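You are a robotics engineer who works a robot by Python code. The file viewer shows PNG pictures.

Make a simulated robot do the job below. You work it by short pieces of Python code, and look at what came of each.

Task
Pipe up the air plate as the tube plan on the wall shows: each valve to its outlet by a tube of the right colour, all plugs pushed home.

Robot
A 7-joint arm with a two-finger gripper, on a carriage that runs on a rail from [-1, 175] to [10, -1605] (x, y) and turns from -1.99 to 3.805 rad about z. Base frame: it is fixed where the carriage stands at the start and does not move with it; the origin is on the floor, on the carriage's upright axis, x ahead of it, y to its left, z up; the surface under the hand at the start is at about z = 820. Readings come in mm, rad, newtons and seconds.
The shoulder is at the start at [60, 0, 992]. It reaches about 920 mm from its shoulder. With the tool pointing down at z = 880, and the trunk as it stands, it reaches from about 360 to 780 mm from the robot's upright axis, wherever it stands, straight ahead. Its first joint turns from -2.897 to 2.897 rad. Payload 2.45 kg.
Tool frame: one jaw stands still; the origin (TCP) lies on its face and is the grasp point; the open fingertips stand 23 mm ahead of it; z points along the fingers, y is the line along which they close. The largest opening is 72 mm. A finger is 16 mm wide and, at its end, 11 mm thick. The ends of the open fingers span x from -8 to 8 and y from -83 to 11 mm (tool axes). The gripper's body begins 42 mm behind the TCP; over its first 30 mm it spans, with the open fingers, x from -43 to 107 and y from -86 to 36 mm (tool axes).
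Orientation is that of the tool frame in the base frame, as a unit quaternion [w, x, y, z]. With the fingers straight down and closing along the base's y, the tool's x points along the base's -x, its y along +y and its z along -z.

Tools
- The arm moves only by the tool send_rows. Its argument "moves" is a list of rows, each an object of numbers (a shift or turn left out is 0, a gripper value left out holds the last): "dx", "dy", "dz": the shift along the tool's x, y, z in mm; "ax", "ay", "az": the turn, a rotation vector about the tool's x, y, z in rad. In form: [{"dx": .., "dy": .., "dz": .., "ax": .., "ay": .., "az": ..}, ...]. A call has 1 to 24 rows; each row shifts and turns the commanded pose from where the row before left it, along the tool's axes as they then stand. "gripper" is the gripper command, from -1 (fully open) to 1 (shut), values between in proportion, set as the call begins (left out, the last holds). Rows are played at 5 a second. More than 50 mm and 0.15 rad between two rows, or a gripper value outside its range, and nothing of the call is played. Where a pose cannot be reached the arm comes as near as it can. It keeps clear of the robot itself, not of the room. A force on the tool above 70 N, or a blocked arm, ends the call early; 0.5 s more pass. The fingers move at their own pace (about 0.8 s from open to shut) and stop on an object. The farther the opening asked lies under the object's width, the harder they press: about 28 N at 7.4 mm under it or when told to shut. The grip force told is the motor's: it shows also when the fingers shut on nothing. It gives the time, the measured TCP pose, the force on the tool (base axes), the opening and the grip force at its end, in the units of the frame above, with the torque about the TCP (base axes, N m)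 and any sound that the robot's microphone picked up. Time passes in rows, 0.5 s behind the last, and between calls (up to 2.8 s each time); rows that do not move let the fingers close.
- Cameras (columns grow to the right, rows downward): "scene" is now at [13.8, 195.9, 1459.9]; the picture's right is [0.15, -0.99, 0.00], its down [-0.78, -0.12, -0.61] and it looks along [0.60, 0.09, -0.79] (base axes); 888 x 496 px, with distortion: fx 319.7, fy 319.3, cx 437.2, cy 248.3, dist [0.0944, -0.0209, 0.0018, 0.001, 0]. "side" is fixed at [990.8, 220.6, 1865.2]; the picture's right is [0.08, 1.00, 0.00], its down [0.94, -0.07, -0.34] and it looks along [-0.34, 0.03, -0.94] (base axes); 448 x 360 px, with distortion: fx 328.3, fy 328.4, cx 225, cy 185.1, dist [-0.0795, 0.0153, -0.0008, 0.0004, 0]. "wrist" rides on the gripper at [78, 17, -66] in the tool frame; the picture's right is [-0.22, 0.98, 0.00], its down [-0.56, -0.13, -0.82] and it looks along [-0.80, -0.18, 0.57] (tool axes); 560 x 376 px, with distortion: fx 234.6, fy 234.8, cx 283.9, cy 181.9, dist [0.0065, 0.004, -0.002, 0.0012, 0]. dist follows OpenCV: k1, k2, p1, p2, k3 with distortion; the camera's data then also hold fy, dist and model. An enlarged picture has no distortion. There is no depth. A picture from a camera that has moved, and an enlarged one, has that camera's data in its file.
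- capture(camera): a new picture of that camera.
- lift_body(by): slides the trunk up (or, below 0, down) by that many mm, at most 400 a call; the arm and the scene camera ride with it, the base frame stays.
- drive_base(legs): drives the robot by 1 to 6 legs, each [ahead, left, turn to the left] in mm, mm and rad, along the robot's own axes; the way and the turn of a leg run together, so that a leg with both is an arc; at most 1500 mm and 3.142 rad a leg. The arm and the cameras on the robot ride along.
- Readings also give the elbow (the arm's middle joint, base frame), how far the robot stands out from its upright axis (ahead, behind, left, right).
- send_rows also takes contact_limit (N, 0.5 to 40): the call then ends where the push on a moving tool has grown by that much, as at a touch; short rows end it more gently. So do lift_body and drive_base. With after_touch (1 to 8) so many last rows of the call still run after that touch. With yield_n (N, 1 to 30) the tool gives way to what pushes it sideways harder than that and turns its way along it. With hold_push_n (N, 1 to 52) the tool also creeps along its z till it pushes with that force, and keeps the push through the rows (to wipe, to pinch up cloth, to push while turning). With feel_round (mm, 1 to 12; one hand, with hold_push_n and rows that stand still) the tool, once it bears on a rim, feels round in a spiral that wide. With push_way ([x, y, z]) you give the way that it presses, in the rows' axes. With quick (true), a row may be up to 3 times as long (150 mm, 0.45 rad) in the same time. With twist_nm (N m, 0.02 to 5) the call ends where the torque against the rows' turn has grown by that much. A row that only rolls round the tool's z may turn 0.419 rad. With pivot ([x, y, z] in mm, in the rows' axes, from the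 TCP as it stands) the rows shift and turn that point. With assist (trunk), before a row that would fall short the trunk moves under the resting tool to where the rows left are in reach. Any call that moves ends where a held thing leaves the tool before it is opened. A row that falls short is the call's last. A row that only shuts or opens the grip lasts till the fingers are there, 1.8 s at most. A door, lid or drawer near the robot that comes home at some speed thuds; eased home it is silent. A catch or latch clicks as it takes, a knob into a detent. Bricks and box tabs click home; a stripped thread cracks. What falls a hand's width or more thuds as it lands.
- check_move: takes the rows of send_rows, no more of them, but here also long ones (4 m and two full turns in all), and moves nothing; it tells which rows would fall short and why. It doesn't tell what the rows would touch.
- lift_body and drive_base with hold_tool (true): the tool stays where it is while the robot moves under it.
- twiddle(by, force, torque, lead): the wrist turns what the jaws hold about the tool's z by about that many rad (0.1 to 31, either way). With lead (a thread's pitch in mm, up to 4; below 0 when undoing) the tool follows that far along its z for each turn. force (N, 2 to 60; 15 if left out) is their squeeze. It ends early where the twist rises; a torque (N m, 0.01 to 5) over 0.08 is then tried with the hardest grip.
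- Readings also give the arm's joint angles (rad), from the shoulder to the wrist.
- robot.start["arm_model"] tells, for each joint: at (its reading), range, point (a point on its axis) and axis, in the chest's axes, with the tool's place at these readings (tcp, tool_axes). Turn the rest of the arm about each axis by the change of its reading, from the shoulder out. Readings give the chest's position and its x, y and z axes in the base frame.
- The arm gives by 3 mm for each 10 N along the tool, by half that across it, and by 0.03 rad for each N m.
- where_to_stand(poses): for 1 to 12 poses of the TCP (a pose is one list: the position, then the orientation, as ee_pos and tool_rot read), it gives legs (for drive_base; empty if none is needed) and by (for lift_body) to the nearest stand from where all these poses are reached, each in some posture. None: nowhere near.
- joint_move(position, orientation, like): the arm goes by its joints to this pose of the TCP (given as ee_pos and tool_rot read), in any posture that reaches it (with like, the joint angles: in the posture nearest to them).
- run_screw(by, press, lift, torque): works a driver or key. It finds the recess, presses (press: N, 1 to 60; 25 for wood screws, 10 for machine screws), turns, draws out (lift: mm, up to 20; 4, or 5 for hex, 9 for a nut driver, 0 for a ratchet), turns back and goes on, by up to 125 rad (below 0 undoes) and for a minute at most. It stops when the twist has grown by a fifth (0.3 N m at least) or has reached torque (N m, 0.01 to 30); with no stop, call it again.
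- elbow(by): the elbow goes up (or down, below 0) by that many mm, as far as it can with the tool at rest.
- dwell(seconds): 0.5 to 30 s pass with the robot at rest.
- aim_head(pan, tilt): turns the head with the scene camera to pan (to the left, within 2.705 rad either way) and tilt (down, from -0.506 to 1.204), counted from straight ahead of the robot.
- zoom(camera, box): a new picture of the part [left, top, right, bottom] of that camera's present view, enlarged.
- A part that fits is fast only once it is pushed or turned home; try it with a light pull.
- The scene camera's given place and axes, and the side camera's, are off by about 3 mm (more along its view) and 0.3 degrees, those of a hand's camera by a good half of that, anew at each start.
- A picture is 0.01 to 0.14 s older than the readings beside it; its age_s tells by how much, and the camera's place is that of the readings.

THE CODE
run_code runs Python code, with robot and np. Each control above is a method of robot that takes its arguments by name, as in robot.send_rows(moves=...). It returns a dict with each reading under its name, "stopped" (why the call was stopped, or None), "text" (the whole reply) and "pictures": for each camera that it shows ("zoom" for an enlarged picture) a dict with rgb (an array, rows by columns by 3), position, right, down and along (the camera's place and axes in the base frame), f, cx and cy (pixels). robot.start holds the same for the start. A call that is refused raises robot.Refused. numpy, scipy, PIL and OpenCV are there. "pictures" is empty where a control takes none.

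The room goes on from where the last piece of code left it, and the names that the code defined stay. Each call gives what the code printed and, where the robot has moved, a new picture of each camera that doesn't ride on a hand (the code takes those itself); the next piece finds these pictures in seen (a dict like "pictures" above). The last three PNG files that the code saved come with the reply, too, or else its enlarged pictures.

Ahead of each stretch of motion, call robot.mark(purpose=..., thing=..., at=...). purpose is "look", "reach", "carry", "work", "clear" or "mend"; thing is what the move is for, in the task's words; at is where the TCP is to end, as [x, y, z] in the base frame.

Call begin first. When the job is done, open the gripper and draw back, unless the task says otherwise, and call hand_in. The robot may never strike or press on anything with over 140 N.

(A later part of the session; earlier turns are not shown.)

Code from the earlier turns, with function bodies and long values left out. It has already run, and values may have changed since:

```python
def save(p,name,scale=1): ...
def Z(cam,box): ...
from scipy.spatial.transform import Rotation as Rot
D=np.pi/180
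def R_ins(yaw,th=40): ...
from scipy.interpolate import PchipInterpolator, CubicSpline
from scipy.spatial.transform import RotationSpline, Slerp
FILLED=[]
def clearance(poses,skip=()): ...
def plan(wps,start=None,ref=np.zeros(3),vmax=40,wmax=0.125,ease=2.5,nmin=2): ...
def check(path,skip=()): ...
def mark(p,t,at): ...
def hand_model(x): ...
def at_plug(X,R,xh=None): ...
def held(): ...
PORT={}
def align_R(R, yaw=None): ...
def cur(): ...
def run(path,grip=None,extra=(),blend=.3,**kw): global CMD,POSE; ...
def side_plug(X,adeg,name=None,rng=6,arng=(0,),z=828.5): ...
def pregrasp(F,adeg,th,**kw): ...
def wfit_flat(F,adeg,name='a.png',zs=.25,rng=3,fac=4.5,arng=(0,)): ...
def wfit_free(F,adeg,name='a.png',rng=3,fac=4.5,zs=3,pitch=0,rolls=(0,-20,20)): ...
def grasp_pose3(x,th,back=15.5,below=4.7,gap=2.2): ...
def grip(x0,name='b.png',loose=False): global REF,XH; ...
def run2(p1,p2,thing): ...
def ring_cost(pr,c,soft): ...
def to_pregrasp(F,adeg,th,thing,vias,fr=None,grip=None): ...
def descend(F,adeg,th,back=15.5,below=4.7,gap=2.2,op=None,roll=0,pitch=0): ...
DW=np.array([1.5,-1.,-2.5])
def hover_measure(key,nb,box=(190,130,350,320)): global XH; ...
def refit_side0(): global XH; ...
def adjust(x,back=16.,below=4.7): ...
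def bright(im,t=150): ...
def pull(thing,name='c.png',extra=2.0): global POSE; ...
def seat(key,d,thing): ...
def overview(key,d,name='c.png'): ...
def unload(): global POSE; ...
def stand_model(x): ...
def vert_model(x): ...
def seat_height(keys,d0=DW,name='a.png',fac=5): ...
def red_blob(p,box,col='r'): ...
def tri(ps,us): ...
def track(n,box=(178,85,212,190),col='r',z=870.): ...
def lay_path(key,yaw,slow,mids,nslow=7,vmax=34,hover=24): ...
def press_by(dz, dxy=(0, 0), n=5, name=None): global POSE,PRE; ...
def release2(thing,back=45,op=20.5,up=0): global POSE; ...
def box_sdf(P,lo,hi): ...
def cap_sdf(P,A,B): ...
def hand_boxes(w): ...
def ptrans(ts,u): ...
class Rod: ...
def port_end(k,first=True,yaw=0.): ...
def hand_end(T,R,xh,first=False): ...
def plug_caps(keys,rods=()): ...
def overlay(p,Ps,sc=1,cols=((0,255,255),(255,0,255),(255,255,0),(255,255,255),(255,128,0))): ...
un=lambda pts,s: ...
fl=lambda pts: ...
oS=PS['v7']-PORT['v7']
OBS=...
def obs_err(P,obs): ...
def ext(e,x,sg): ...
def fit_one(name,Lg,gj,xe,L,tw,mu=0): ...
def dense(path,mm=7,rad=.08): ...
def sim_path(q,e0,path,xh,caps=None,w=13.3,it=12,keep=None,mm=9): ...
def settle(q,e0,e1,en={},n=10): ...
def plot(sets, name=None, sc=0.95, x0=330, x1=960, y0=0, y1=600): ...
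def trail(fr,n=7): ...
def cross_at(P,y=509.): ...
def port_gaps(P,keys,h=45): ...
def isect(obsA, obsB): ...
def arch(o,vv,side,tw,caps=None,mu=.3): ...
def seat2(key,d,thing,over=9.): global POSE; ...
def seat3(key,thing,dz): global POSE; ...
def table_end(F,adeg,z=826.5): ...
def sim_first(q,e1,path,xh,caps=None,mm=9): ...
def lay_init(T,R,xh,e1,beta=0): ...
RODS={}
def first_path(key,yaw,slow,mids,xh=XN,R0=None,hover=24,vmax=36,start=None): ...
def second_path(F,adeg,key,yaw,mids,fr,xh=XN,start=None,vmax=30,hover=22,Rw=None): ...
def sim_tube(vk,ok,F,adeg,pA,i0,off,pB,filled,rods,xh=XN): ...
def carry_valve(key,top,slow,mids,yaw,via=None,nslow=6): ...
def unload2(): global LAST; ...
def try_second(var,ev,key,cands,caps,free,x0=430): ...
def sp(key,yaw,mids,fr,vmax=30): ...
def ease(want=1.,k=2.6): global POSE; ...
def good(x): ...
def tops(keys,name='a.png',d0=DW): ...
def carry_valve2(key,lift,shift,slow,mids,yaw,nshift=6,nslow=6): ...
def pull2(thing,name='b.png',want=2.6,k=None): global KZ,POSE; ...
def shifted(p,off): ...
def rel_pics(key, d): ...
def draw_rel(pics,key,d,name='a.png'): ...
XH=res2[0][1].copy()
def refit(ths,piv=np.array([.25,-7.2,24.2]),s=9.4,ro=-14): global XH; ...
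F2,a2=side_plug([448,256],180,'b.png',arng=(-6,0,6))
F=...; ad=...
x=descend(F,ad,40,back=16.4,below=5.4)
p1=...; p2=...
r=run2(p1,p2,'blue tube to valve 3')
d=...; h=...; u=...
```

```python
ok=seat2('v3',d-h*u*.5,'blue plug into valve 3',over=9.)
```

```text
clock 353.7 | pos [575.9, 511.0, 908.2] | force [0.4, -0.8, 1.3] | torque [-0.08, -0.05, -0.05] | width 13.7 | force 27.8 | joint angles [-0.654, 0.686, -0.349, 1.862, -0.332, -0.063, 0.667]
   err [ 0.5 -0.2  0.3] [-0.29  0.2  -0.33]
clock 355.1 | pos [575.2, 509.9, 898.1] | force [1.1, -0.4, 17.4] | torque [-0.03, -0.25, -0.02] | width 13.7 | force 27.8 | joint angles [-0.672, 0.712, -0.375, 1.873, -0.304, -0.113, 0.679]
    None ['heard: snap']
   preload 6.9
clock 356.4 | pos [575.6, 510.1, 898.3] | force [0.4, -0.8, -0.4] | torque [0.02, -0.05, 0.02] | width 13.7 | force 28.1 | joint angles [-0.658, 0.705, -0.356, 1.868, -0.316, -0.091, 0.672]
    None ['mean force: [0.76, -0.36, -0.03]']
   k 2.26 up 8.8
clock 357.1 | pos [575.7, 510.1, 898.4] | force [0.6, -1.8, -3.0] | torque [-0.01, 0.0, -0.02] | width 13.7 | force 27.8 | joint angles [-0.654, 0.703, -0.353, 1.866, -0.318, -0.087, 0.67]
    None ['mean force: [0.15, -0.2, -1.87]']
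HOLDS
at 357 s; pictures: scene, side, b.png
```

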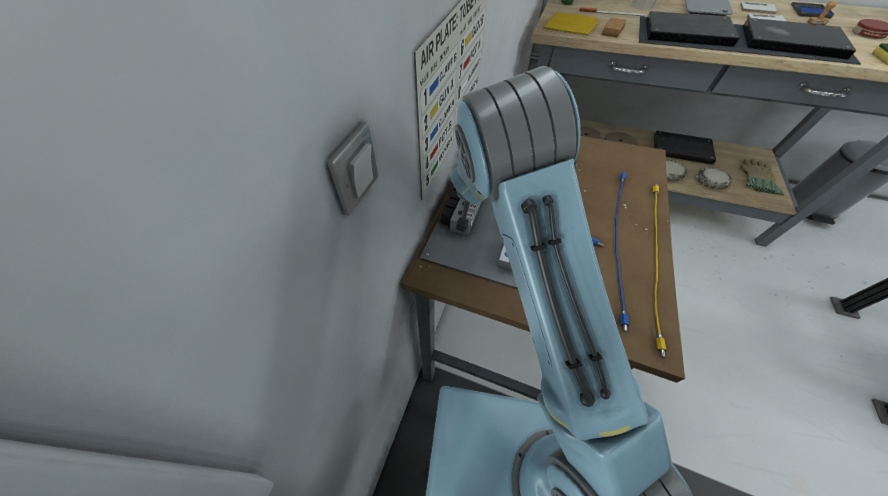

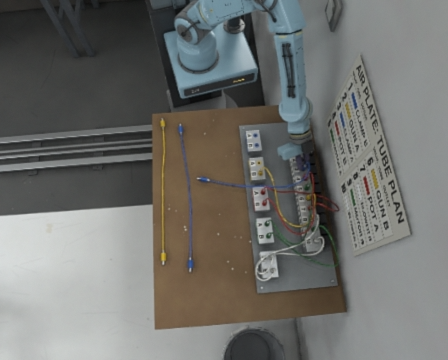

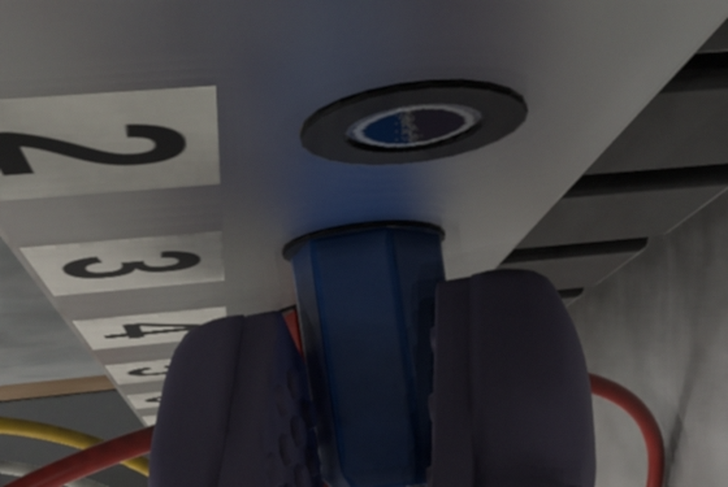

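```python
r=release2('blue plug in valve 3');print('elbow',r['elbow']);tops(['v3','v4'],'a.png')
Fl,al=side_plug([590,168],256,'b.png',rng=9,arng=(-12,-6,0,6,12))
PB=Z('side',[190,130,330,240]);save(PB,'c.png',2.2)
for th in (42,46):
    Tg,Rg=grasp_pose3(np.r_[Fl,al*D,0,0],th,16,5.4,2);print(th,clearance([(Tg,Rg)]))
```

```text
clock 358.6 | pos [548.1, 503.1, 933.0] | force [0.6, 0.1, -1.5] | torque [0.0, -0.01, -0.01] | width 20.7 | force 0.1 | joint angles [-0.712, 0.6, -0.389, 1.95, -0.318, -0.054, 0.651]
   err [0.3 0.6 0.1] [0.07 0.01 0.14]
elbow [226.0, 382.9, 1307.6]
  side plug [583.7 168.1 828.5] 254.0 (0.128, 112)
42 {'fing': (1.1, 'table'), 'fing_p': (126.1, 'yB'), 'body': (19.3, 'table'), 'body_p': (21.3, 'yB'), 'cam': (120.7, 'table'), 'cam_p': (158.1, 'yB')}
46 {'fing': (1.1, 'table'), 'fing_p': (129.2, 'yB'), 'body': (24.3, 'table'), 'body_p': (32.0, 'yB'), 'cam': (120.3, 'table'), 'cam_p': (166.8, 'yB')}
at 359 s; pictures: scene, side, a.png, b.png, c.png
```

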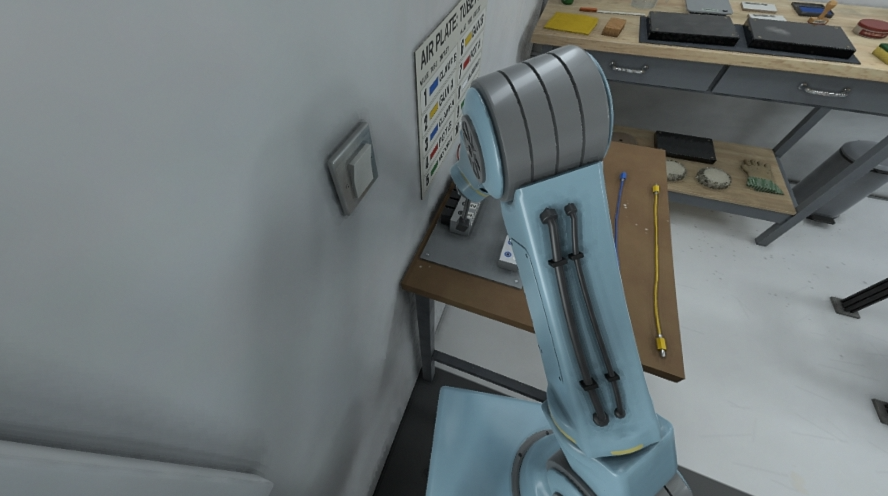

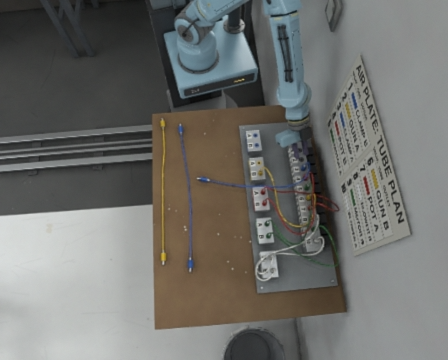

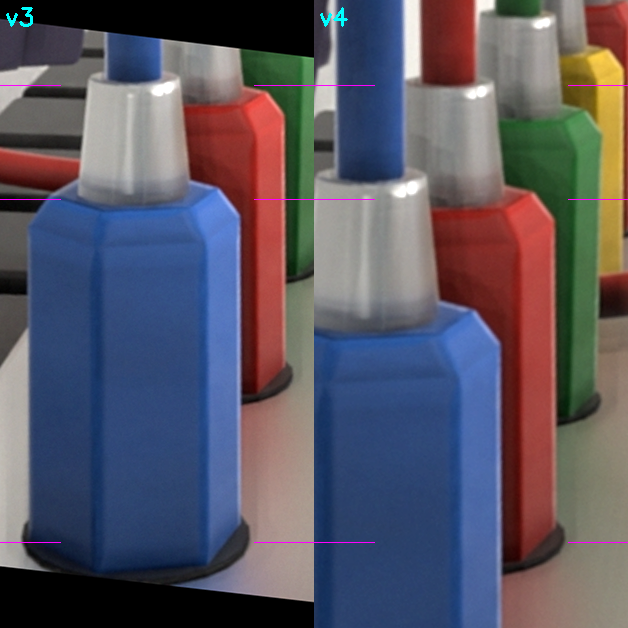

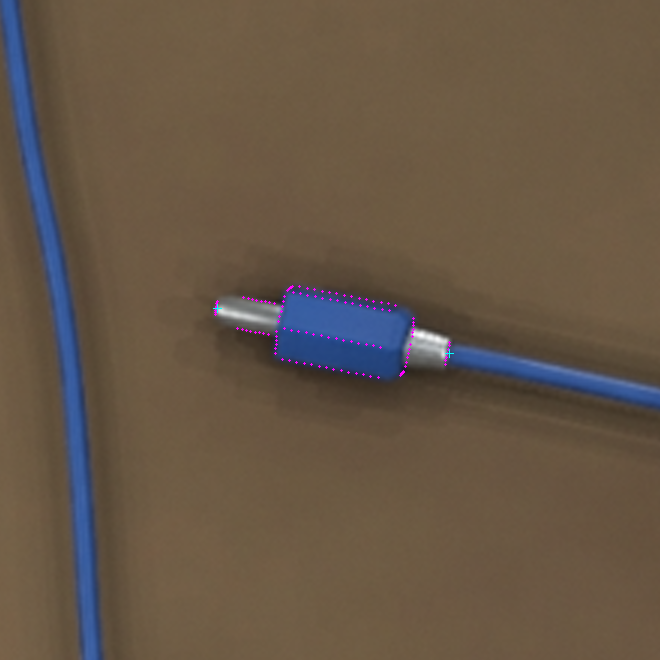

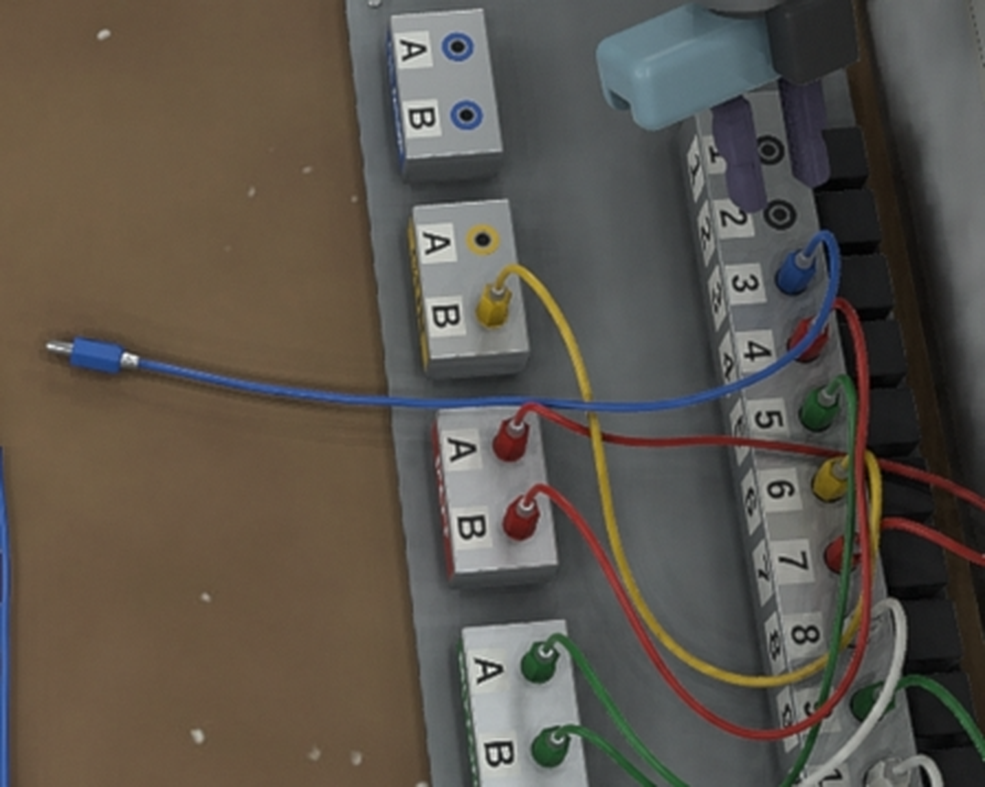

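```python
r=to_pregrasp(Fl,al,43,'loose plug of the blue tube',[[525,435,1000],[570,260,955]],fr=[.2,.8])
if not r['stopped']:
    xl=wfit_free(Fl,al,zs=1.5,rng=4,rolls=(0,-15,15,30))
```

```text
rows 17 clear {'fing': (27.8, 'table'), 'fing_p': (20.4, 'v3'), 'body': (47.2, 'table'), 'body_p': (41.6, 'rA'), 'cam': (60.5, 'manif'), 'cam_p': (140.7, 'v3')} | every row is in reach
clock 362.2 | pos [586.7, 211.0, 867.1] | force [-0.3, 0.1, 0.2] | torque [-0.04, 0.0, -0.05] | width 20.7 | force 0.0 | joint angles [-0.113, 0.909, -0.091, 1.513, -1.087, 1.511, -1.108]
   err [-0.8 -0.8 -2.2] [-0.04 -0.12  0.02]
  wrist plug [585.3 169.5 825.7] [253.7   0.5   4.3] (0.029, 85)
  wrist plug [585.3 169.5 825.7] [253.5   0.3   1.8] (0.05, 84)
  wrist plug [585.3 169.5 825.6] [253.7   0.4   4.4] (0.031, 85)
  wrist plug [585.3 169.4 825.5] [253.8   0.3   4.4] (0.031, 84)
at 362 s; pictures: scene, side, a.png
```

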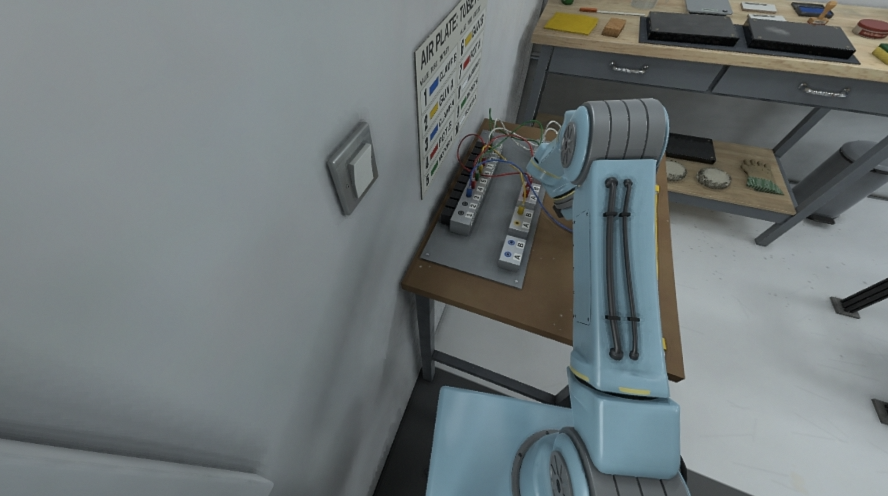

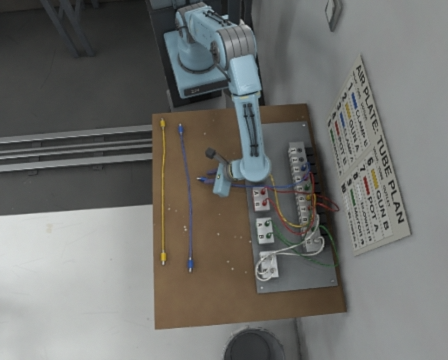

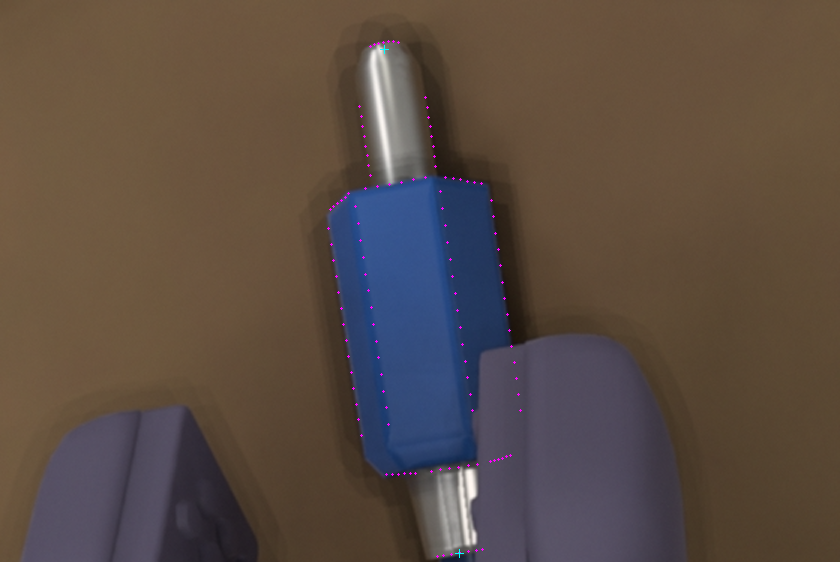

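```python
x=descend(np.r_[xl[:2],826.2],xl[3]/D,42,back=16.6,below=5.4,gap=2.0)
if good(x):
    grip(x)
class Fixed:
    def __init__(s,X):
        X=np.array(X,float);l=np.r_[0,np.cumsum(np.linalg.norm(np.diff(X,axis=0),axis=1))];s.P=PchipInterpolator(l,X)(np.linspace(0,l[-1],57))
RODS['v6']=Fixed([(591,369,889),(596,374,912),(615,391,921),(645,404,915),(680,410,898),(720,422,882),(760,445,880),(778,480,900),(765,505,928),(730,512,942),(700,510,932),(693,509,904)])
def plug_caps(keys,rods=()):
    A=[PORT[k]+[0,0,3.] for k in keys];B=[PORT[k]+[0,0,20.] for k in keys];rr=[7.5]*len(keys)
    for q in rods:
        P=q.P[::2]-[0,0,3.];A+=list(P[:-1]);B+=list(P[1:]);rr+=[5.]*(len(P)-1)
    return np.array(A),np.array(B),np.array(rr)
OBS['b3']=[(PB,un([(140,363),(230,383),(330,398),(430,402),(530,403),(620,408),(700,399),(765,372),(810,335),(835,285),(833,245),(822,235)],2.2),oS)]
e3=port_end('v3',True,0);T,R=cur();eh,hc=hand_end(T-DW,R,XH);caps=plug_caps(FILLED,[RODS['v6']])
bini=[e3[0],e3[0]+[10,0,35],[640,500,955],[665,450,940],[660,400,925],[645,320,875],[615,250,836],eh[0]];var=[]
for gj,tws in ((2,(-130,-80,-30)),(5,(-70,-35,0)),(12,(-40,-15,10))):
    qs=[settle(Rod(bini,tw*D,gj=gj,mu=.5),e3,eh,dict(caps=caps),n=6) for tw in tws];es=[np.sqrt((obs_err(q.P,OBS['b3'])**2).mean()) for q in qs];print(gj,np.round(es,1));var.append(qs[int(np.argmin(es))])
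cands=[sp('bA',45,[[560,250,960],[470,350,965]],[.65,.98]),sp('bA',45,[[565,270,1010],[480,365,1000]],[.7,.98]),sp('bA',70,[[565,270,1010],[480,365,1000]],[.7,.98])]
try_second(var,e3,'bA',cands,caps,[k for k in PORT if k not in FILLED+['bA']],x0=380)
```

```text
clock 364.0 | pos [585.2, 198.5, 841.8] | force [-0.1, -0.2, -1.0] | torque [0.0, -0.01, 0.0] | width 20.7 | force 0.0 | joint angles [-0.103, 0.953, -0.096, 1.529, -1.091, 1.464, -1.058]
   err [ 1.1 -0.8 -0.3] [-0.04  0.04 -0.04]
  between back 17.03 below 5.07 y -9.46 th 41.87 side 0.15 roll 1.0 (0.029, 90)
clock 364.6 | pos [585.2, 198.6, 841.7] | force [-0.2, 0.4, 0.1] | torque [-0.01, -0.01, -0.01] | width 13.7 | force 27.7 | joint angles [-0.103, 0.953, -0.096, 1.529, -1.091, 1.464, -1.058]
    None ['mean force: [0.12, 0.03, -0.04]']
  gripped back 17.49 below 5.28 y -7.22 th 41.87 side 0.08 roll 0.3 (0.026, 74)
2 [17.  16.  16.8]
5 [16.6 16.1 18.5]
12 [16.5 16.2 19.2]
[(-23, {}), (-8, {}), (-3, {'yA': 20.5})]
[(-27, {}), (-8, {}), (-3, {'yA': 20.5})]
[(-29, {}), (-9, {}), (-3, {})]
at 365 s; pictures: scene, side, b.png, a.png
```

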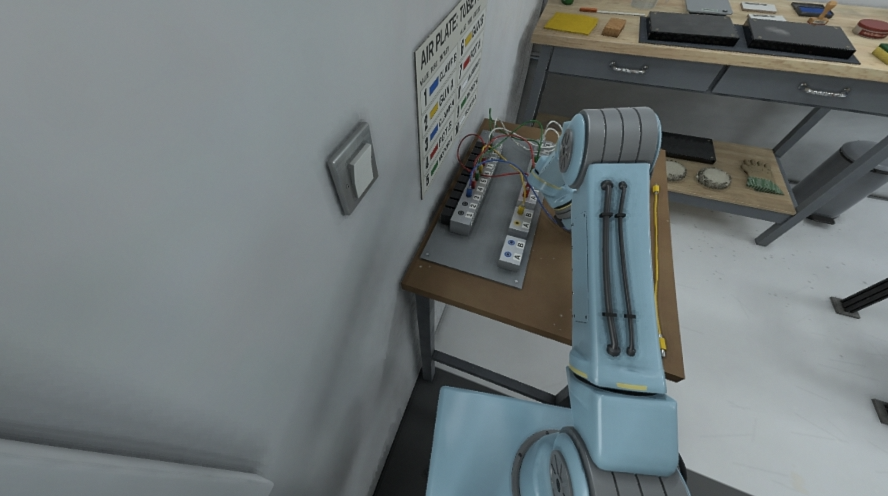

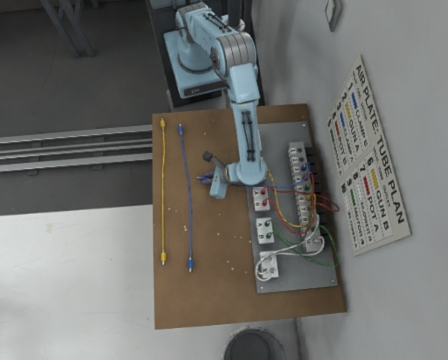

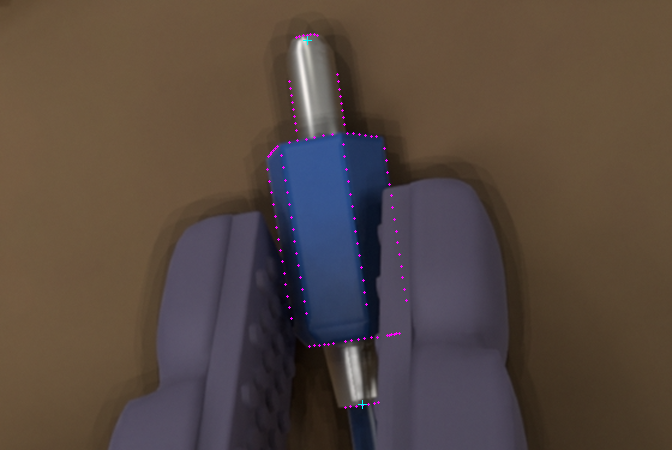

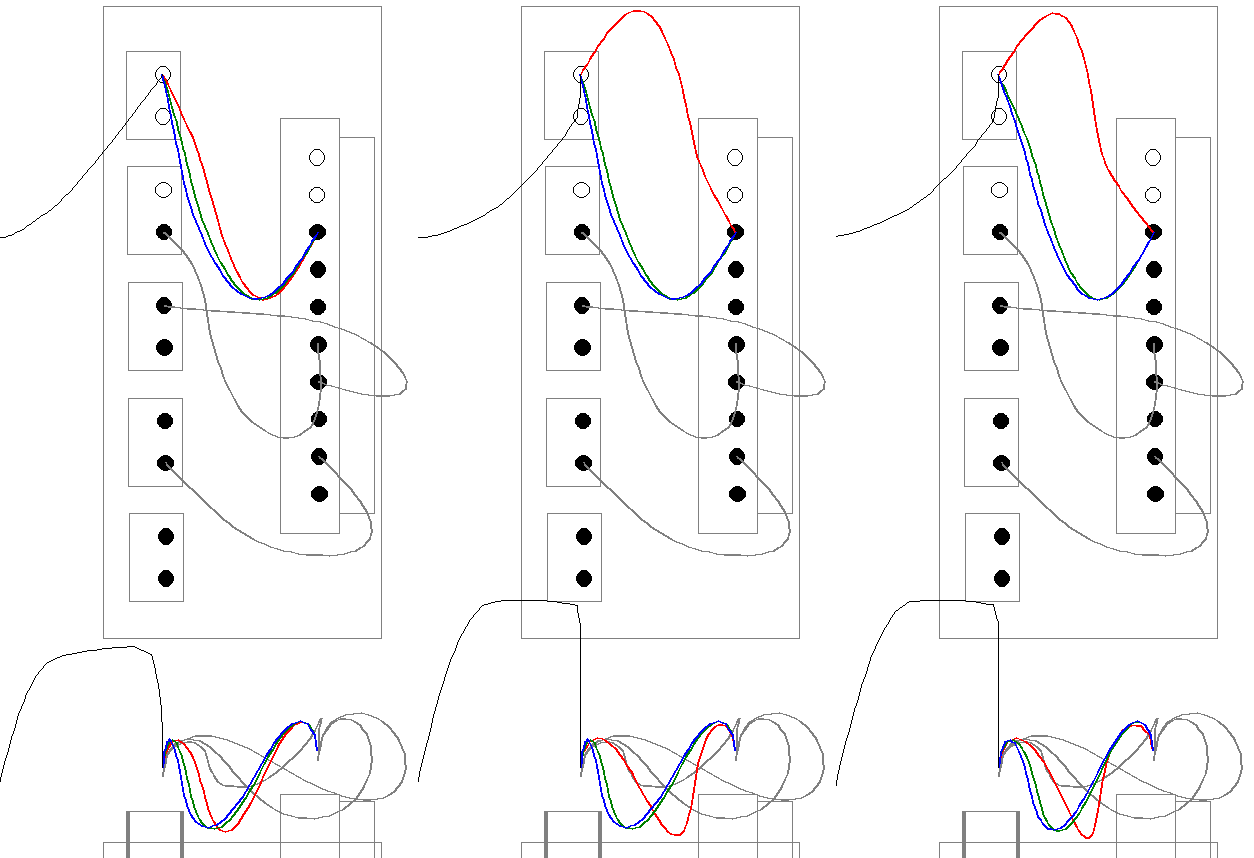

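```python
path=sp('bA',62,[[572,268,990],[490,362,990]],[.7,.98],vmax=30);path.append(path[-1]);check(path);print(clearance([at_plug(PORT['bA']+DW,path[-1][1])]))
mark('carry','blue tube to CLAMP A',path[-1][0]);r=run(path)
if not r['stopped']:
    d,u,v,sc,h,l=hover_measure('bA',[],box=(190,100,350,250))
```

```text
rows 21 clear {'fing': (0.7, 'table'), 'fing_p': (110.6, 'yB'), 'body': (18.8, 'table'), 'body_p': (20.9, 'yB'), 'cam': (65.6, 'table'), 'cam_p': (155.8, 'yB')} | every row is in reach
{'fing': (4.1, 'bblk'), 'fing_p': (109.9, 'yB'), 'body': (49.5, 'bblk'), 'body_p': (112.0, 'yB'), 'cam': (43.6, 'table'), 'cam_p': (224.1, 'yB')}
clock 369.1 | pos [434.7, 356.9, 905.1] | force [0.8, 0.1, -0.8] | torque [0.01, 0.05, 0.02] | width 13.7 | force 27.2 | joint angles [0.918, 0.833, 1.211, 2.442, 0.874, -0.321, -1.688]
   err [-0.7  0.7 -0.7] [-0.18  0.07  0.2 ]
  now back 17.59 below 4.88 y -7.16 th 42.24 side -0.52 roll -1.2 (0.026, 68)
  d [ 2.12  1.02 -2.67] (0.64, [0.89]) F-port [-0.81 -1.73 21.9 ] axis [ 0.002 -0.008 -1.   ]
  overhead: along -0.91 lateral -0.24 (shift 1.00 -0.15) score 37
at 369 s; pictures: scene, side, a.png, c.png, b.png
```

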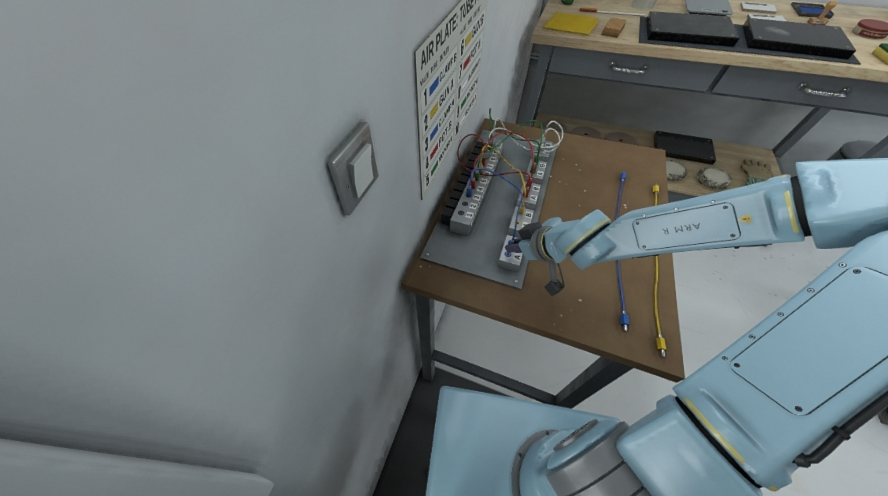

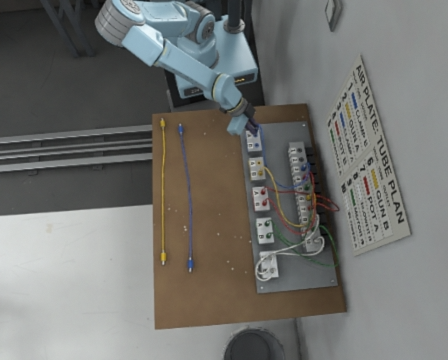

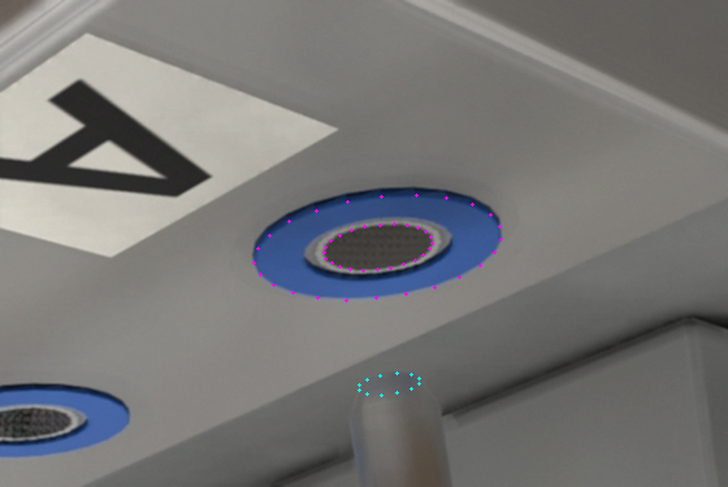

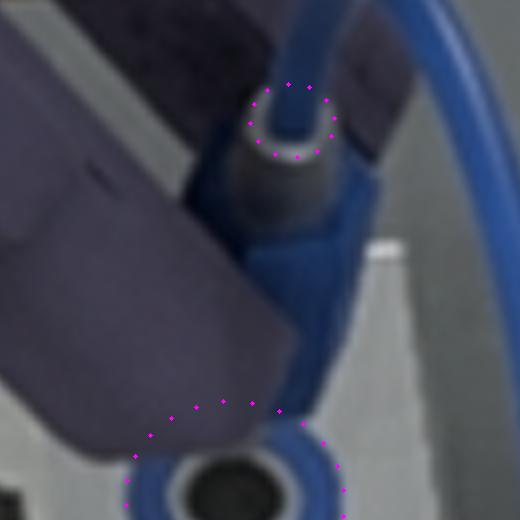

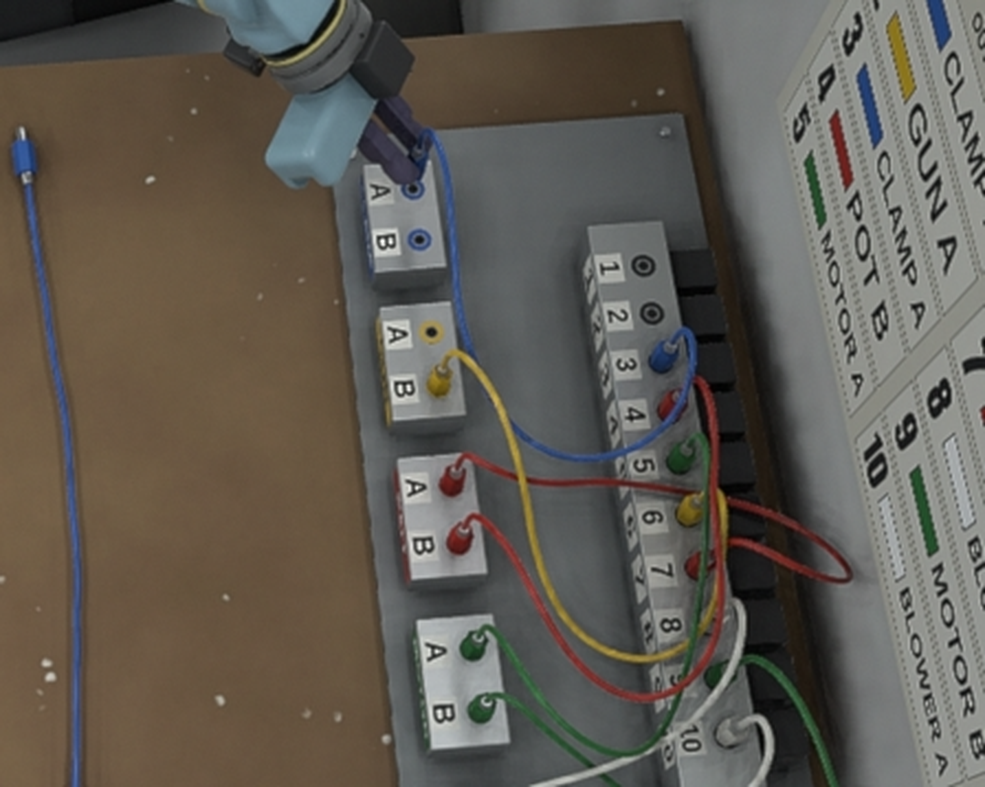

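```python
ok=seat2('bA',d-h*u*.6,'blue plug into CLAMP A',over=6.5)
```

```text
clock 370.3 | pos [435.5, 358.2, 893.8] | force [-2.4, -1.2, 1.1] | torque [-0.02, 0.05, 0.03] | width 13.7 | force 27.7 | joint angles [0.901, 0.878, 1.196, 2.443, 0.853, -0.365, -1.67]
   err [-0.2  0.6  2.1] [0.04 0.15 0.06]
clock 371.7 | pos [435.0, 356.6, 885.4] | force [-3.5, -0.7, 14.8] | torque [0.22, -0.07, 0.01] | width 13.7 | force 28.1 | joint angles [0.899, 0.925, 1.19, 2.45, 0.822, -0.412, -1.653]
    None ['heard: snap']
   preload 6.1
clock 373.0 | pos [435.3, 356.8, 885.7] | force [-2.6, -0.8, 1.0] | torque [0.02, 0.06, -0.01] | width 13.7 | force 27.9 | joint angles [0.892, 0.909, 1.183, 2.447, 0.833, -0.394, -1.655]
    None ['mean force: [-2.73, -0.46, -0.08]']
   k 3.00 up 5.8
clock 373.7 | pos [435.4, 356.9, 885.7] | force [-3.4, -1.2, -2.8] | torque [-0.02, 0.13, 0.01] | width 13.7 | force 28.0 | joint angles [0.89, 0.906, 1.18, 2.445, 0.834, -0.391, -1.656]
    None ['mean force: [-2.92, -0.96, -3.36]']
HOLDS
at 374 s; pictures: scene, side, b.png
```

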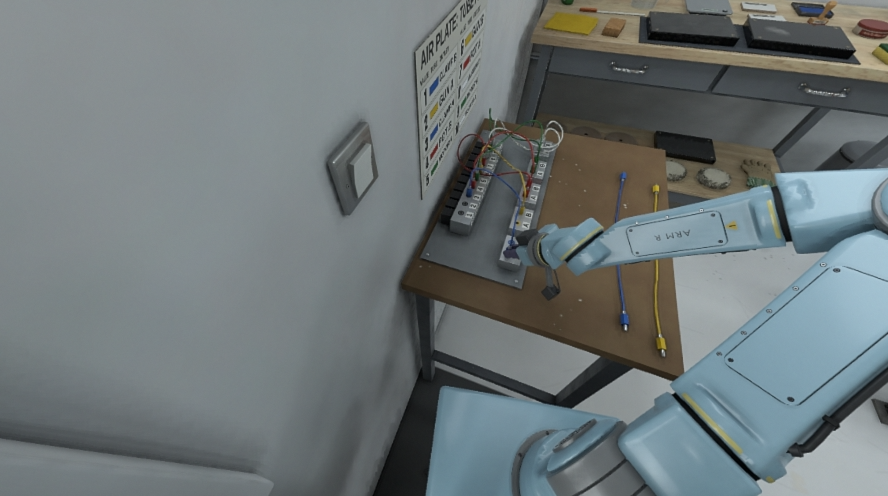

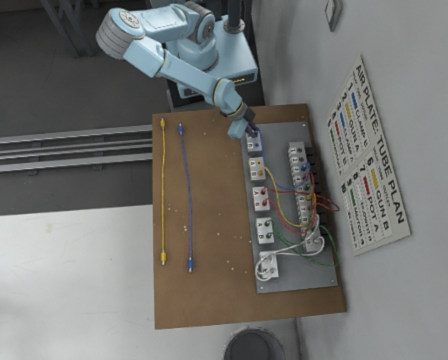

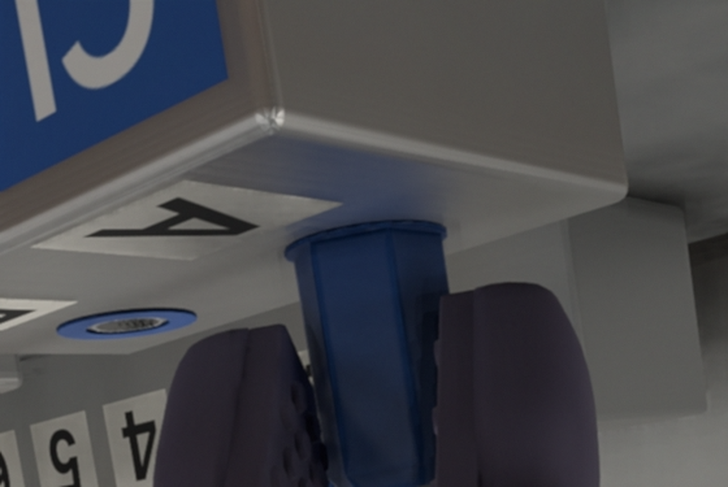

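```python
r=release2('blue plug in CLAMP A');tops(['bA','yB'],'a.png')
F10,a10=side_plug([351,39],182,'b.png',arng=(-6,0,6))
save(Z('side',[140,100,350,300]),'c.png',2.2)
Tp,Rg,Tg=pregrasp(F10,a10,40,back=15.5,below=4.7);T,R=cur();Rm=Slerp([0,1],Rot.from_matrix(np.array([R,Rg])))
check(plan([(np.array([405,280,945.]),Rm(.2).as_matrix()),(np.array([405,100,920.]),Rm(.8).as_matrix()),(Tp,Rg),(Tg,Rg)],ref=np.array([0,-7,20.]),ease=2))
```

```text
clock 375.2 | pos [419.4, 333.2, 917.6] | force [-0.4, 0.5, -0.1] | torque [-0.01, 0.0, -0.01] | width 20.6 | force 0.1 | joint angles [1.025, 0.78, 1.25, 2.498, 0.815, -0.262, -1.672]
   err [-0.1  1.7 -1.7] [ 0.02 -0.24 -0.08]
  side plug [348.   40.2 828.5] 185.2 (0.071, 105)
rows 18 clear {'fing': (1.8, 'table'), 'fing_p': (22.0, 'bA'), 'body': (17.4, 'table'), 'body_p': (81.9, 'bA'), 'cam': (78.8, 'table'), 'cam_p': (142.0, 'bA')} | every row is in reach
at 375 s; pictures: scene, side, a.png, b.png, c.png
```

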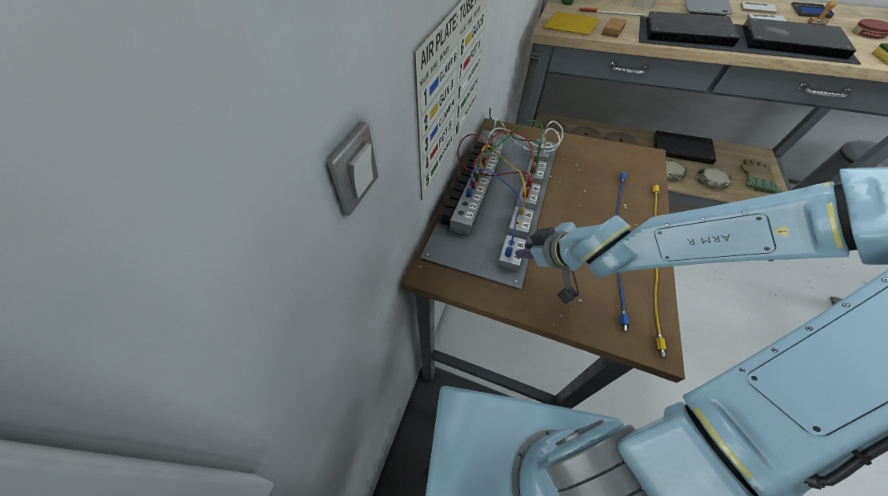

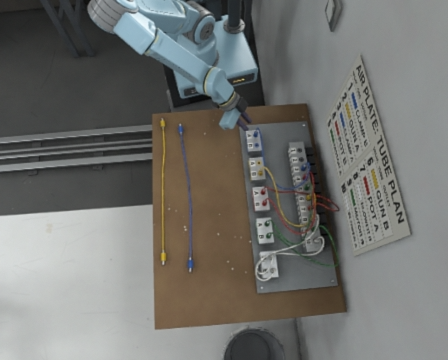

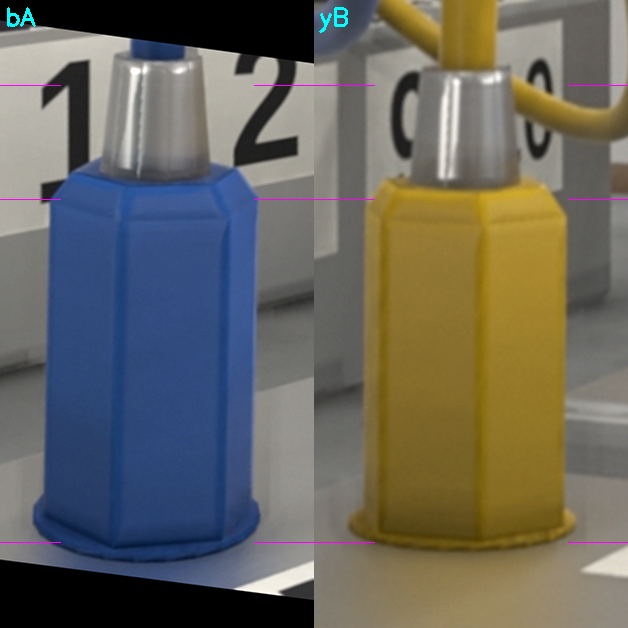

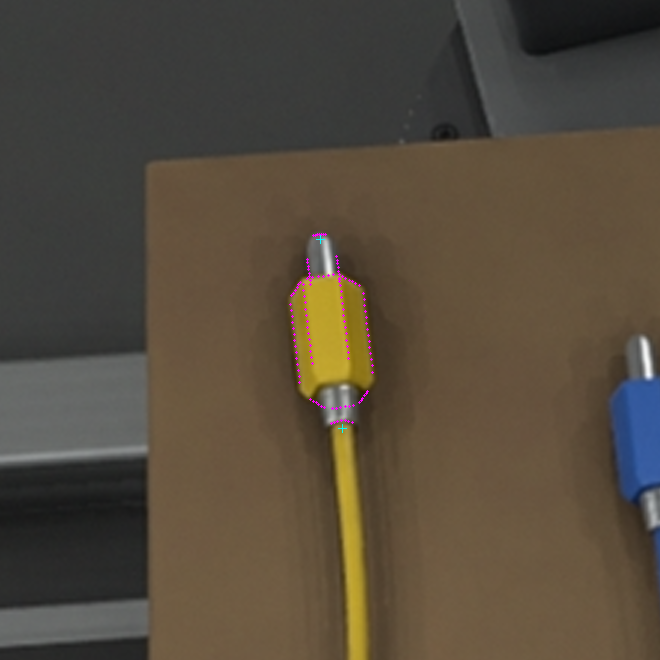

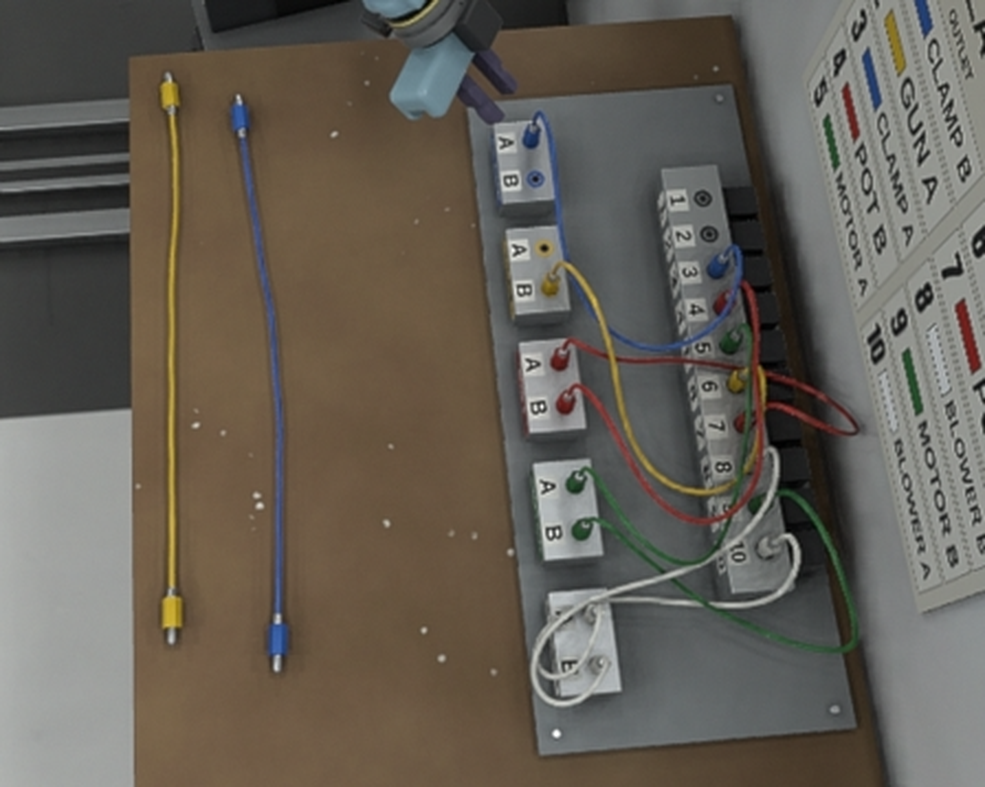

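```python
r=to_pregrasp(F10,a10,40,'yellow tube plug',[[408,275,945],[405,100,920]],fr=[.22,.82]);print(r['elbow'])
if not r['stopped']:
    F,ad=wfit_flat(F10,a10)
```

```text
rows 18 clear {'fing': (27.8, 'table'), 'fing_p': (22.0, 'bA'), 'body': (43.4, 'table'), 'body_p': (81.9, 'bA'), 'cam': (78.8, 'table'), 'cam_p': (142.0, 'bA')} | every row is in reach
clock 379.2 | pos [391.7, 54.2, 866.0] | force [-0.2, -0.5, 0.7] | torque [0.0, 0.03, 0.01] | width 20.6 | force 0.1 | joint angles [0.333, 0.775, -0.161, 1.916, -0.637, 1.539, -0.702]
   err [-0.2  0.7 -2.7] [-0.14  0.1  -0.11]
[365.4, 137.3, 1253.8]
  wrist plug [349.5  39.9 826.8] 185.1 (0.034, 85)  free z [349.5  40.  827.1] (0.026, 83)
at 379 s; pictures: scene, side, a.png
```

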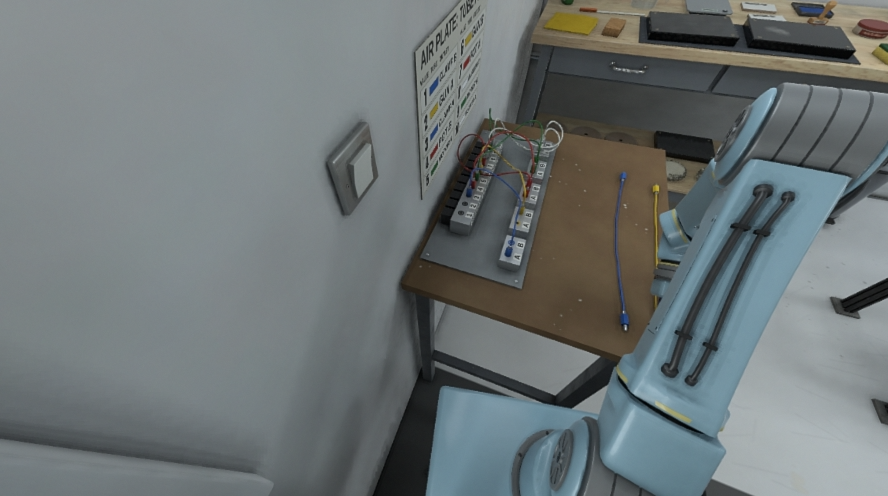

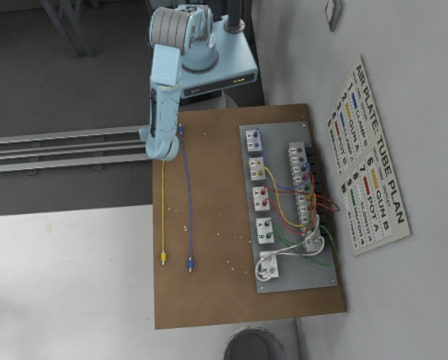

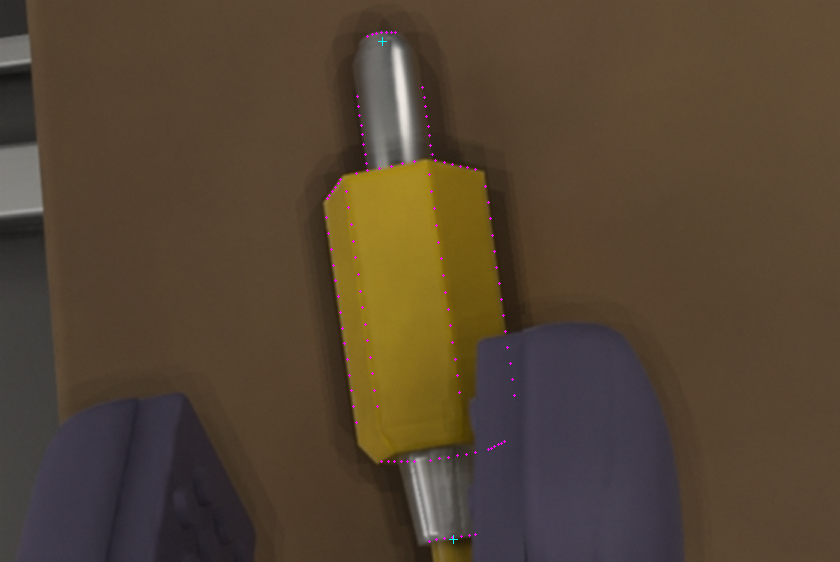

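```python
x=descend(F,ad,40,back=16.4,below=5.5)
def carry_valve3(key,lift,land,mids,yaw):
    F0,_=held();T,R=cur();th=XH[3]/D;Rt=R_ins(4,th);Rm=Slerp([0,1],Rot.from_matrix(np.array([R,Rt])));L=np.array(lift,float);G=np.array(land,float)
    wps=[at_plug(F0+[0,0,45],Rm(.08).as_matrix()),at_plug([F0[0]+.35*(L[0]-F0[0]),F0[1]+.7*(L[1]-F0[1]),1010],Rm(.6).as_matrix()),at_plug([L[0]-6,L[1],1135],Rm(.96).as_matrix()),at_plug([L[0],L[1],1170],Rt)]
    pa=plan(wps,ref=hand_model(XH)[0],vmax=32,wmax=.12,ease=2.)
    pa+=[at_plug([L[0],L[1],z_],Rt) for z_ in (1178,1185,1190,1194,1197)]
    pb=[pa[-1]]+[at_plug([L[0],L[1],z_],Rt) for z_ in (1201,1207)]
    pb+=[at_plug([*(L+(G-L)*(i+1)/6),z_],Rt) for i,z_ in enumerate((1215,1221,1223,1221,1216,1209))]
    pb+=[at_plug([G[0]+dx,G[1],z_],Rt) for dx,z_ in ((2,1202),(5,1196),(9,1190),(14,1184))]
    Rw=align_R(R_ins(yaw,th));Pp=PORT[key]+DW;Rm=Slerp([0,1],Rot.from_matrix(np.array([Rt,Rw])))
    u=(Pp-np.array(mids[-1]))*[1,1,0];u/=np.linalg.norm(u)
    wps=[at_plug(m,Rm((i+1)/(len(mids)+.5)).as_matrix()) for i,m in enumerate(mids)]+[at_plug(Pp-u*12+[0,0,70],Rw),at_plug(Pp+[0,0,24],Rw)]
    pc=plan(wps,start=pb[-1],ref=hand_model(XH)[0],vmax=36,wmax=.115);pc.append(pc[-1])
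    check(pa+pb[1:]+pc[1:]);print('  final',clearance([at_plug(Pp+[0,0,-1],Rw)]),len(pa)-1,len(pb)-1,len(pc)-1)
    return pa,pb,pc
if good(x):
    grip(x)
    pa,pb,pc=carry_valve3('v2',[400,60],[395,203],[[450,250,1145],[497,335,1070],[533,432,992]],24)
```

```text
clock 381.3 | pos [377.9, 53.8, 841.1] | force [0.0, -0.2, -0.6] | torque [0.0, -0.01, -0.04] | width 20.6 | force 0.1 | joint angles [0.346, 0.808, -0.159, 1.963, -0.599, 1.426, -0.649]
    stopped in row 5: the force on the tool changed by as much as was asked; the commanded pose now lies on the row's line, as far along as the tool got ["stopped in row 5: the force on the tool changed by as much as was asked; the commanded pose now lies on the row's line, as far along as the tool got"]
   err [ 0.5  1.6 -1.1] [ 0.02 -0.15  0.1 ]
  between back 16.43 below 5.77 y -9.62 th 40.20 side -0.05 roll 0.1 (0.019, 89)
clock 382.0 | pos [377.8, 53.8, 841.2] | force [-1.1, -1.4, -0.4] | torque [-0.03, 0.03, 0.03] | width 13.6 | force 28.2 | joint angles [0.346, 0.808, -0.159, 1.963, -0.599, 1.426, -0.649]
    None ['mean force: [-0.07, -0.29, -0.04]']
  gripped back 16.05 below 5.78 y -7.10 th 40.20 side 0.80 roll 0.9 (0.027, 69)
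rows 51 clear {'fing': (0.2, 'table'), 'fing_p': (21.0, 'v3'), 'body': (16.0, 'table'), 'body_p': (73.8, 'v3'), 'cam': (55.5, 'manif'), 'cam_p': (96.6, 'bA')} | every row is in reach
  final {'fing': (2.0, 'manif'), 'fing_p': (17.0, 'v3'), 'body': (45.0, 'manif'), 'body_p': (55.1, 'v3'), 'cam': (44.1, 'manif'), 'cam_p': (92.7, 'bA')} 22 12 17
at 382 s; pictures: scene, side, a.png, b.png
```

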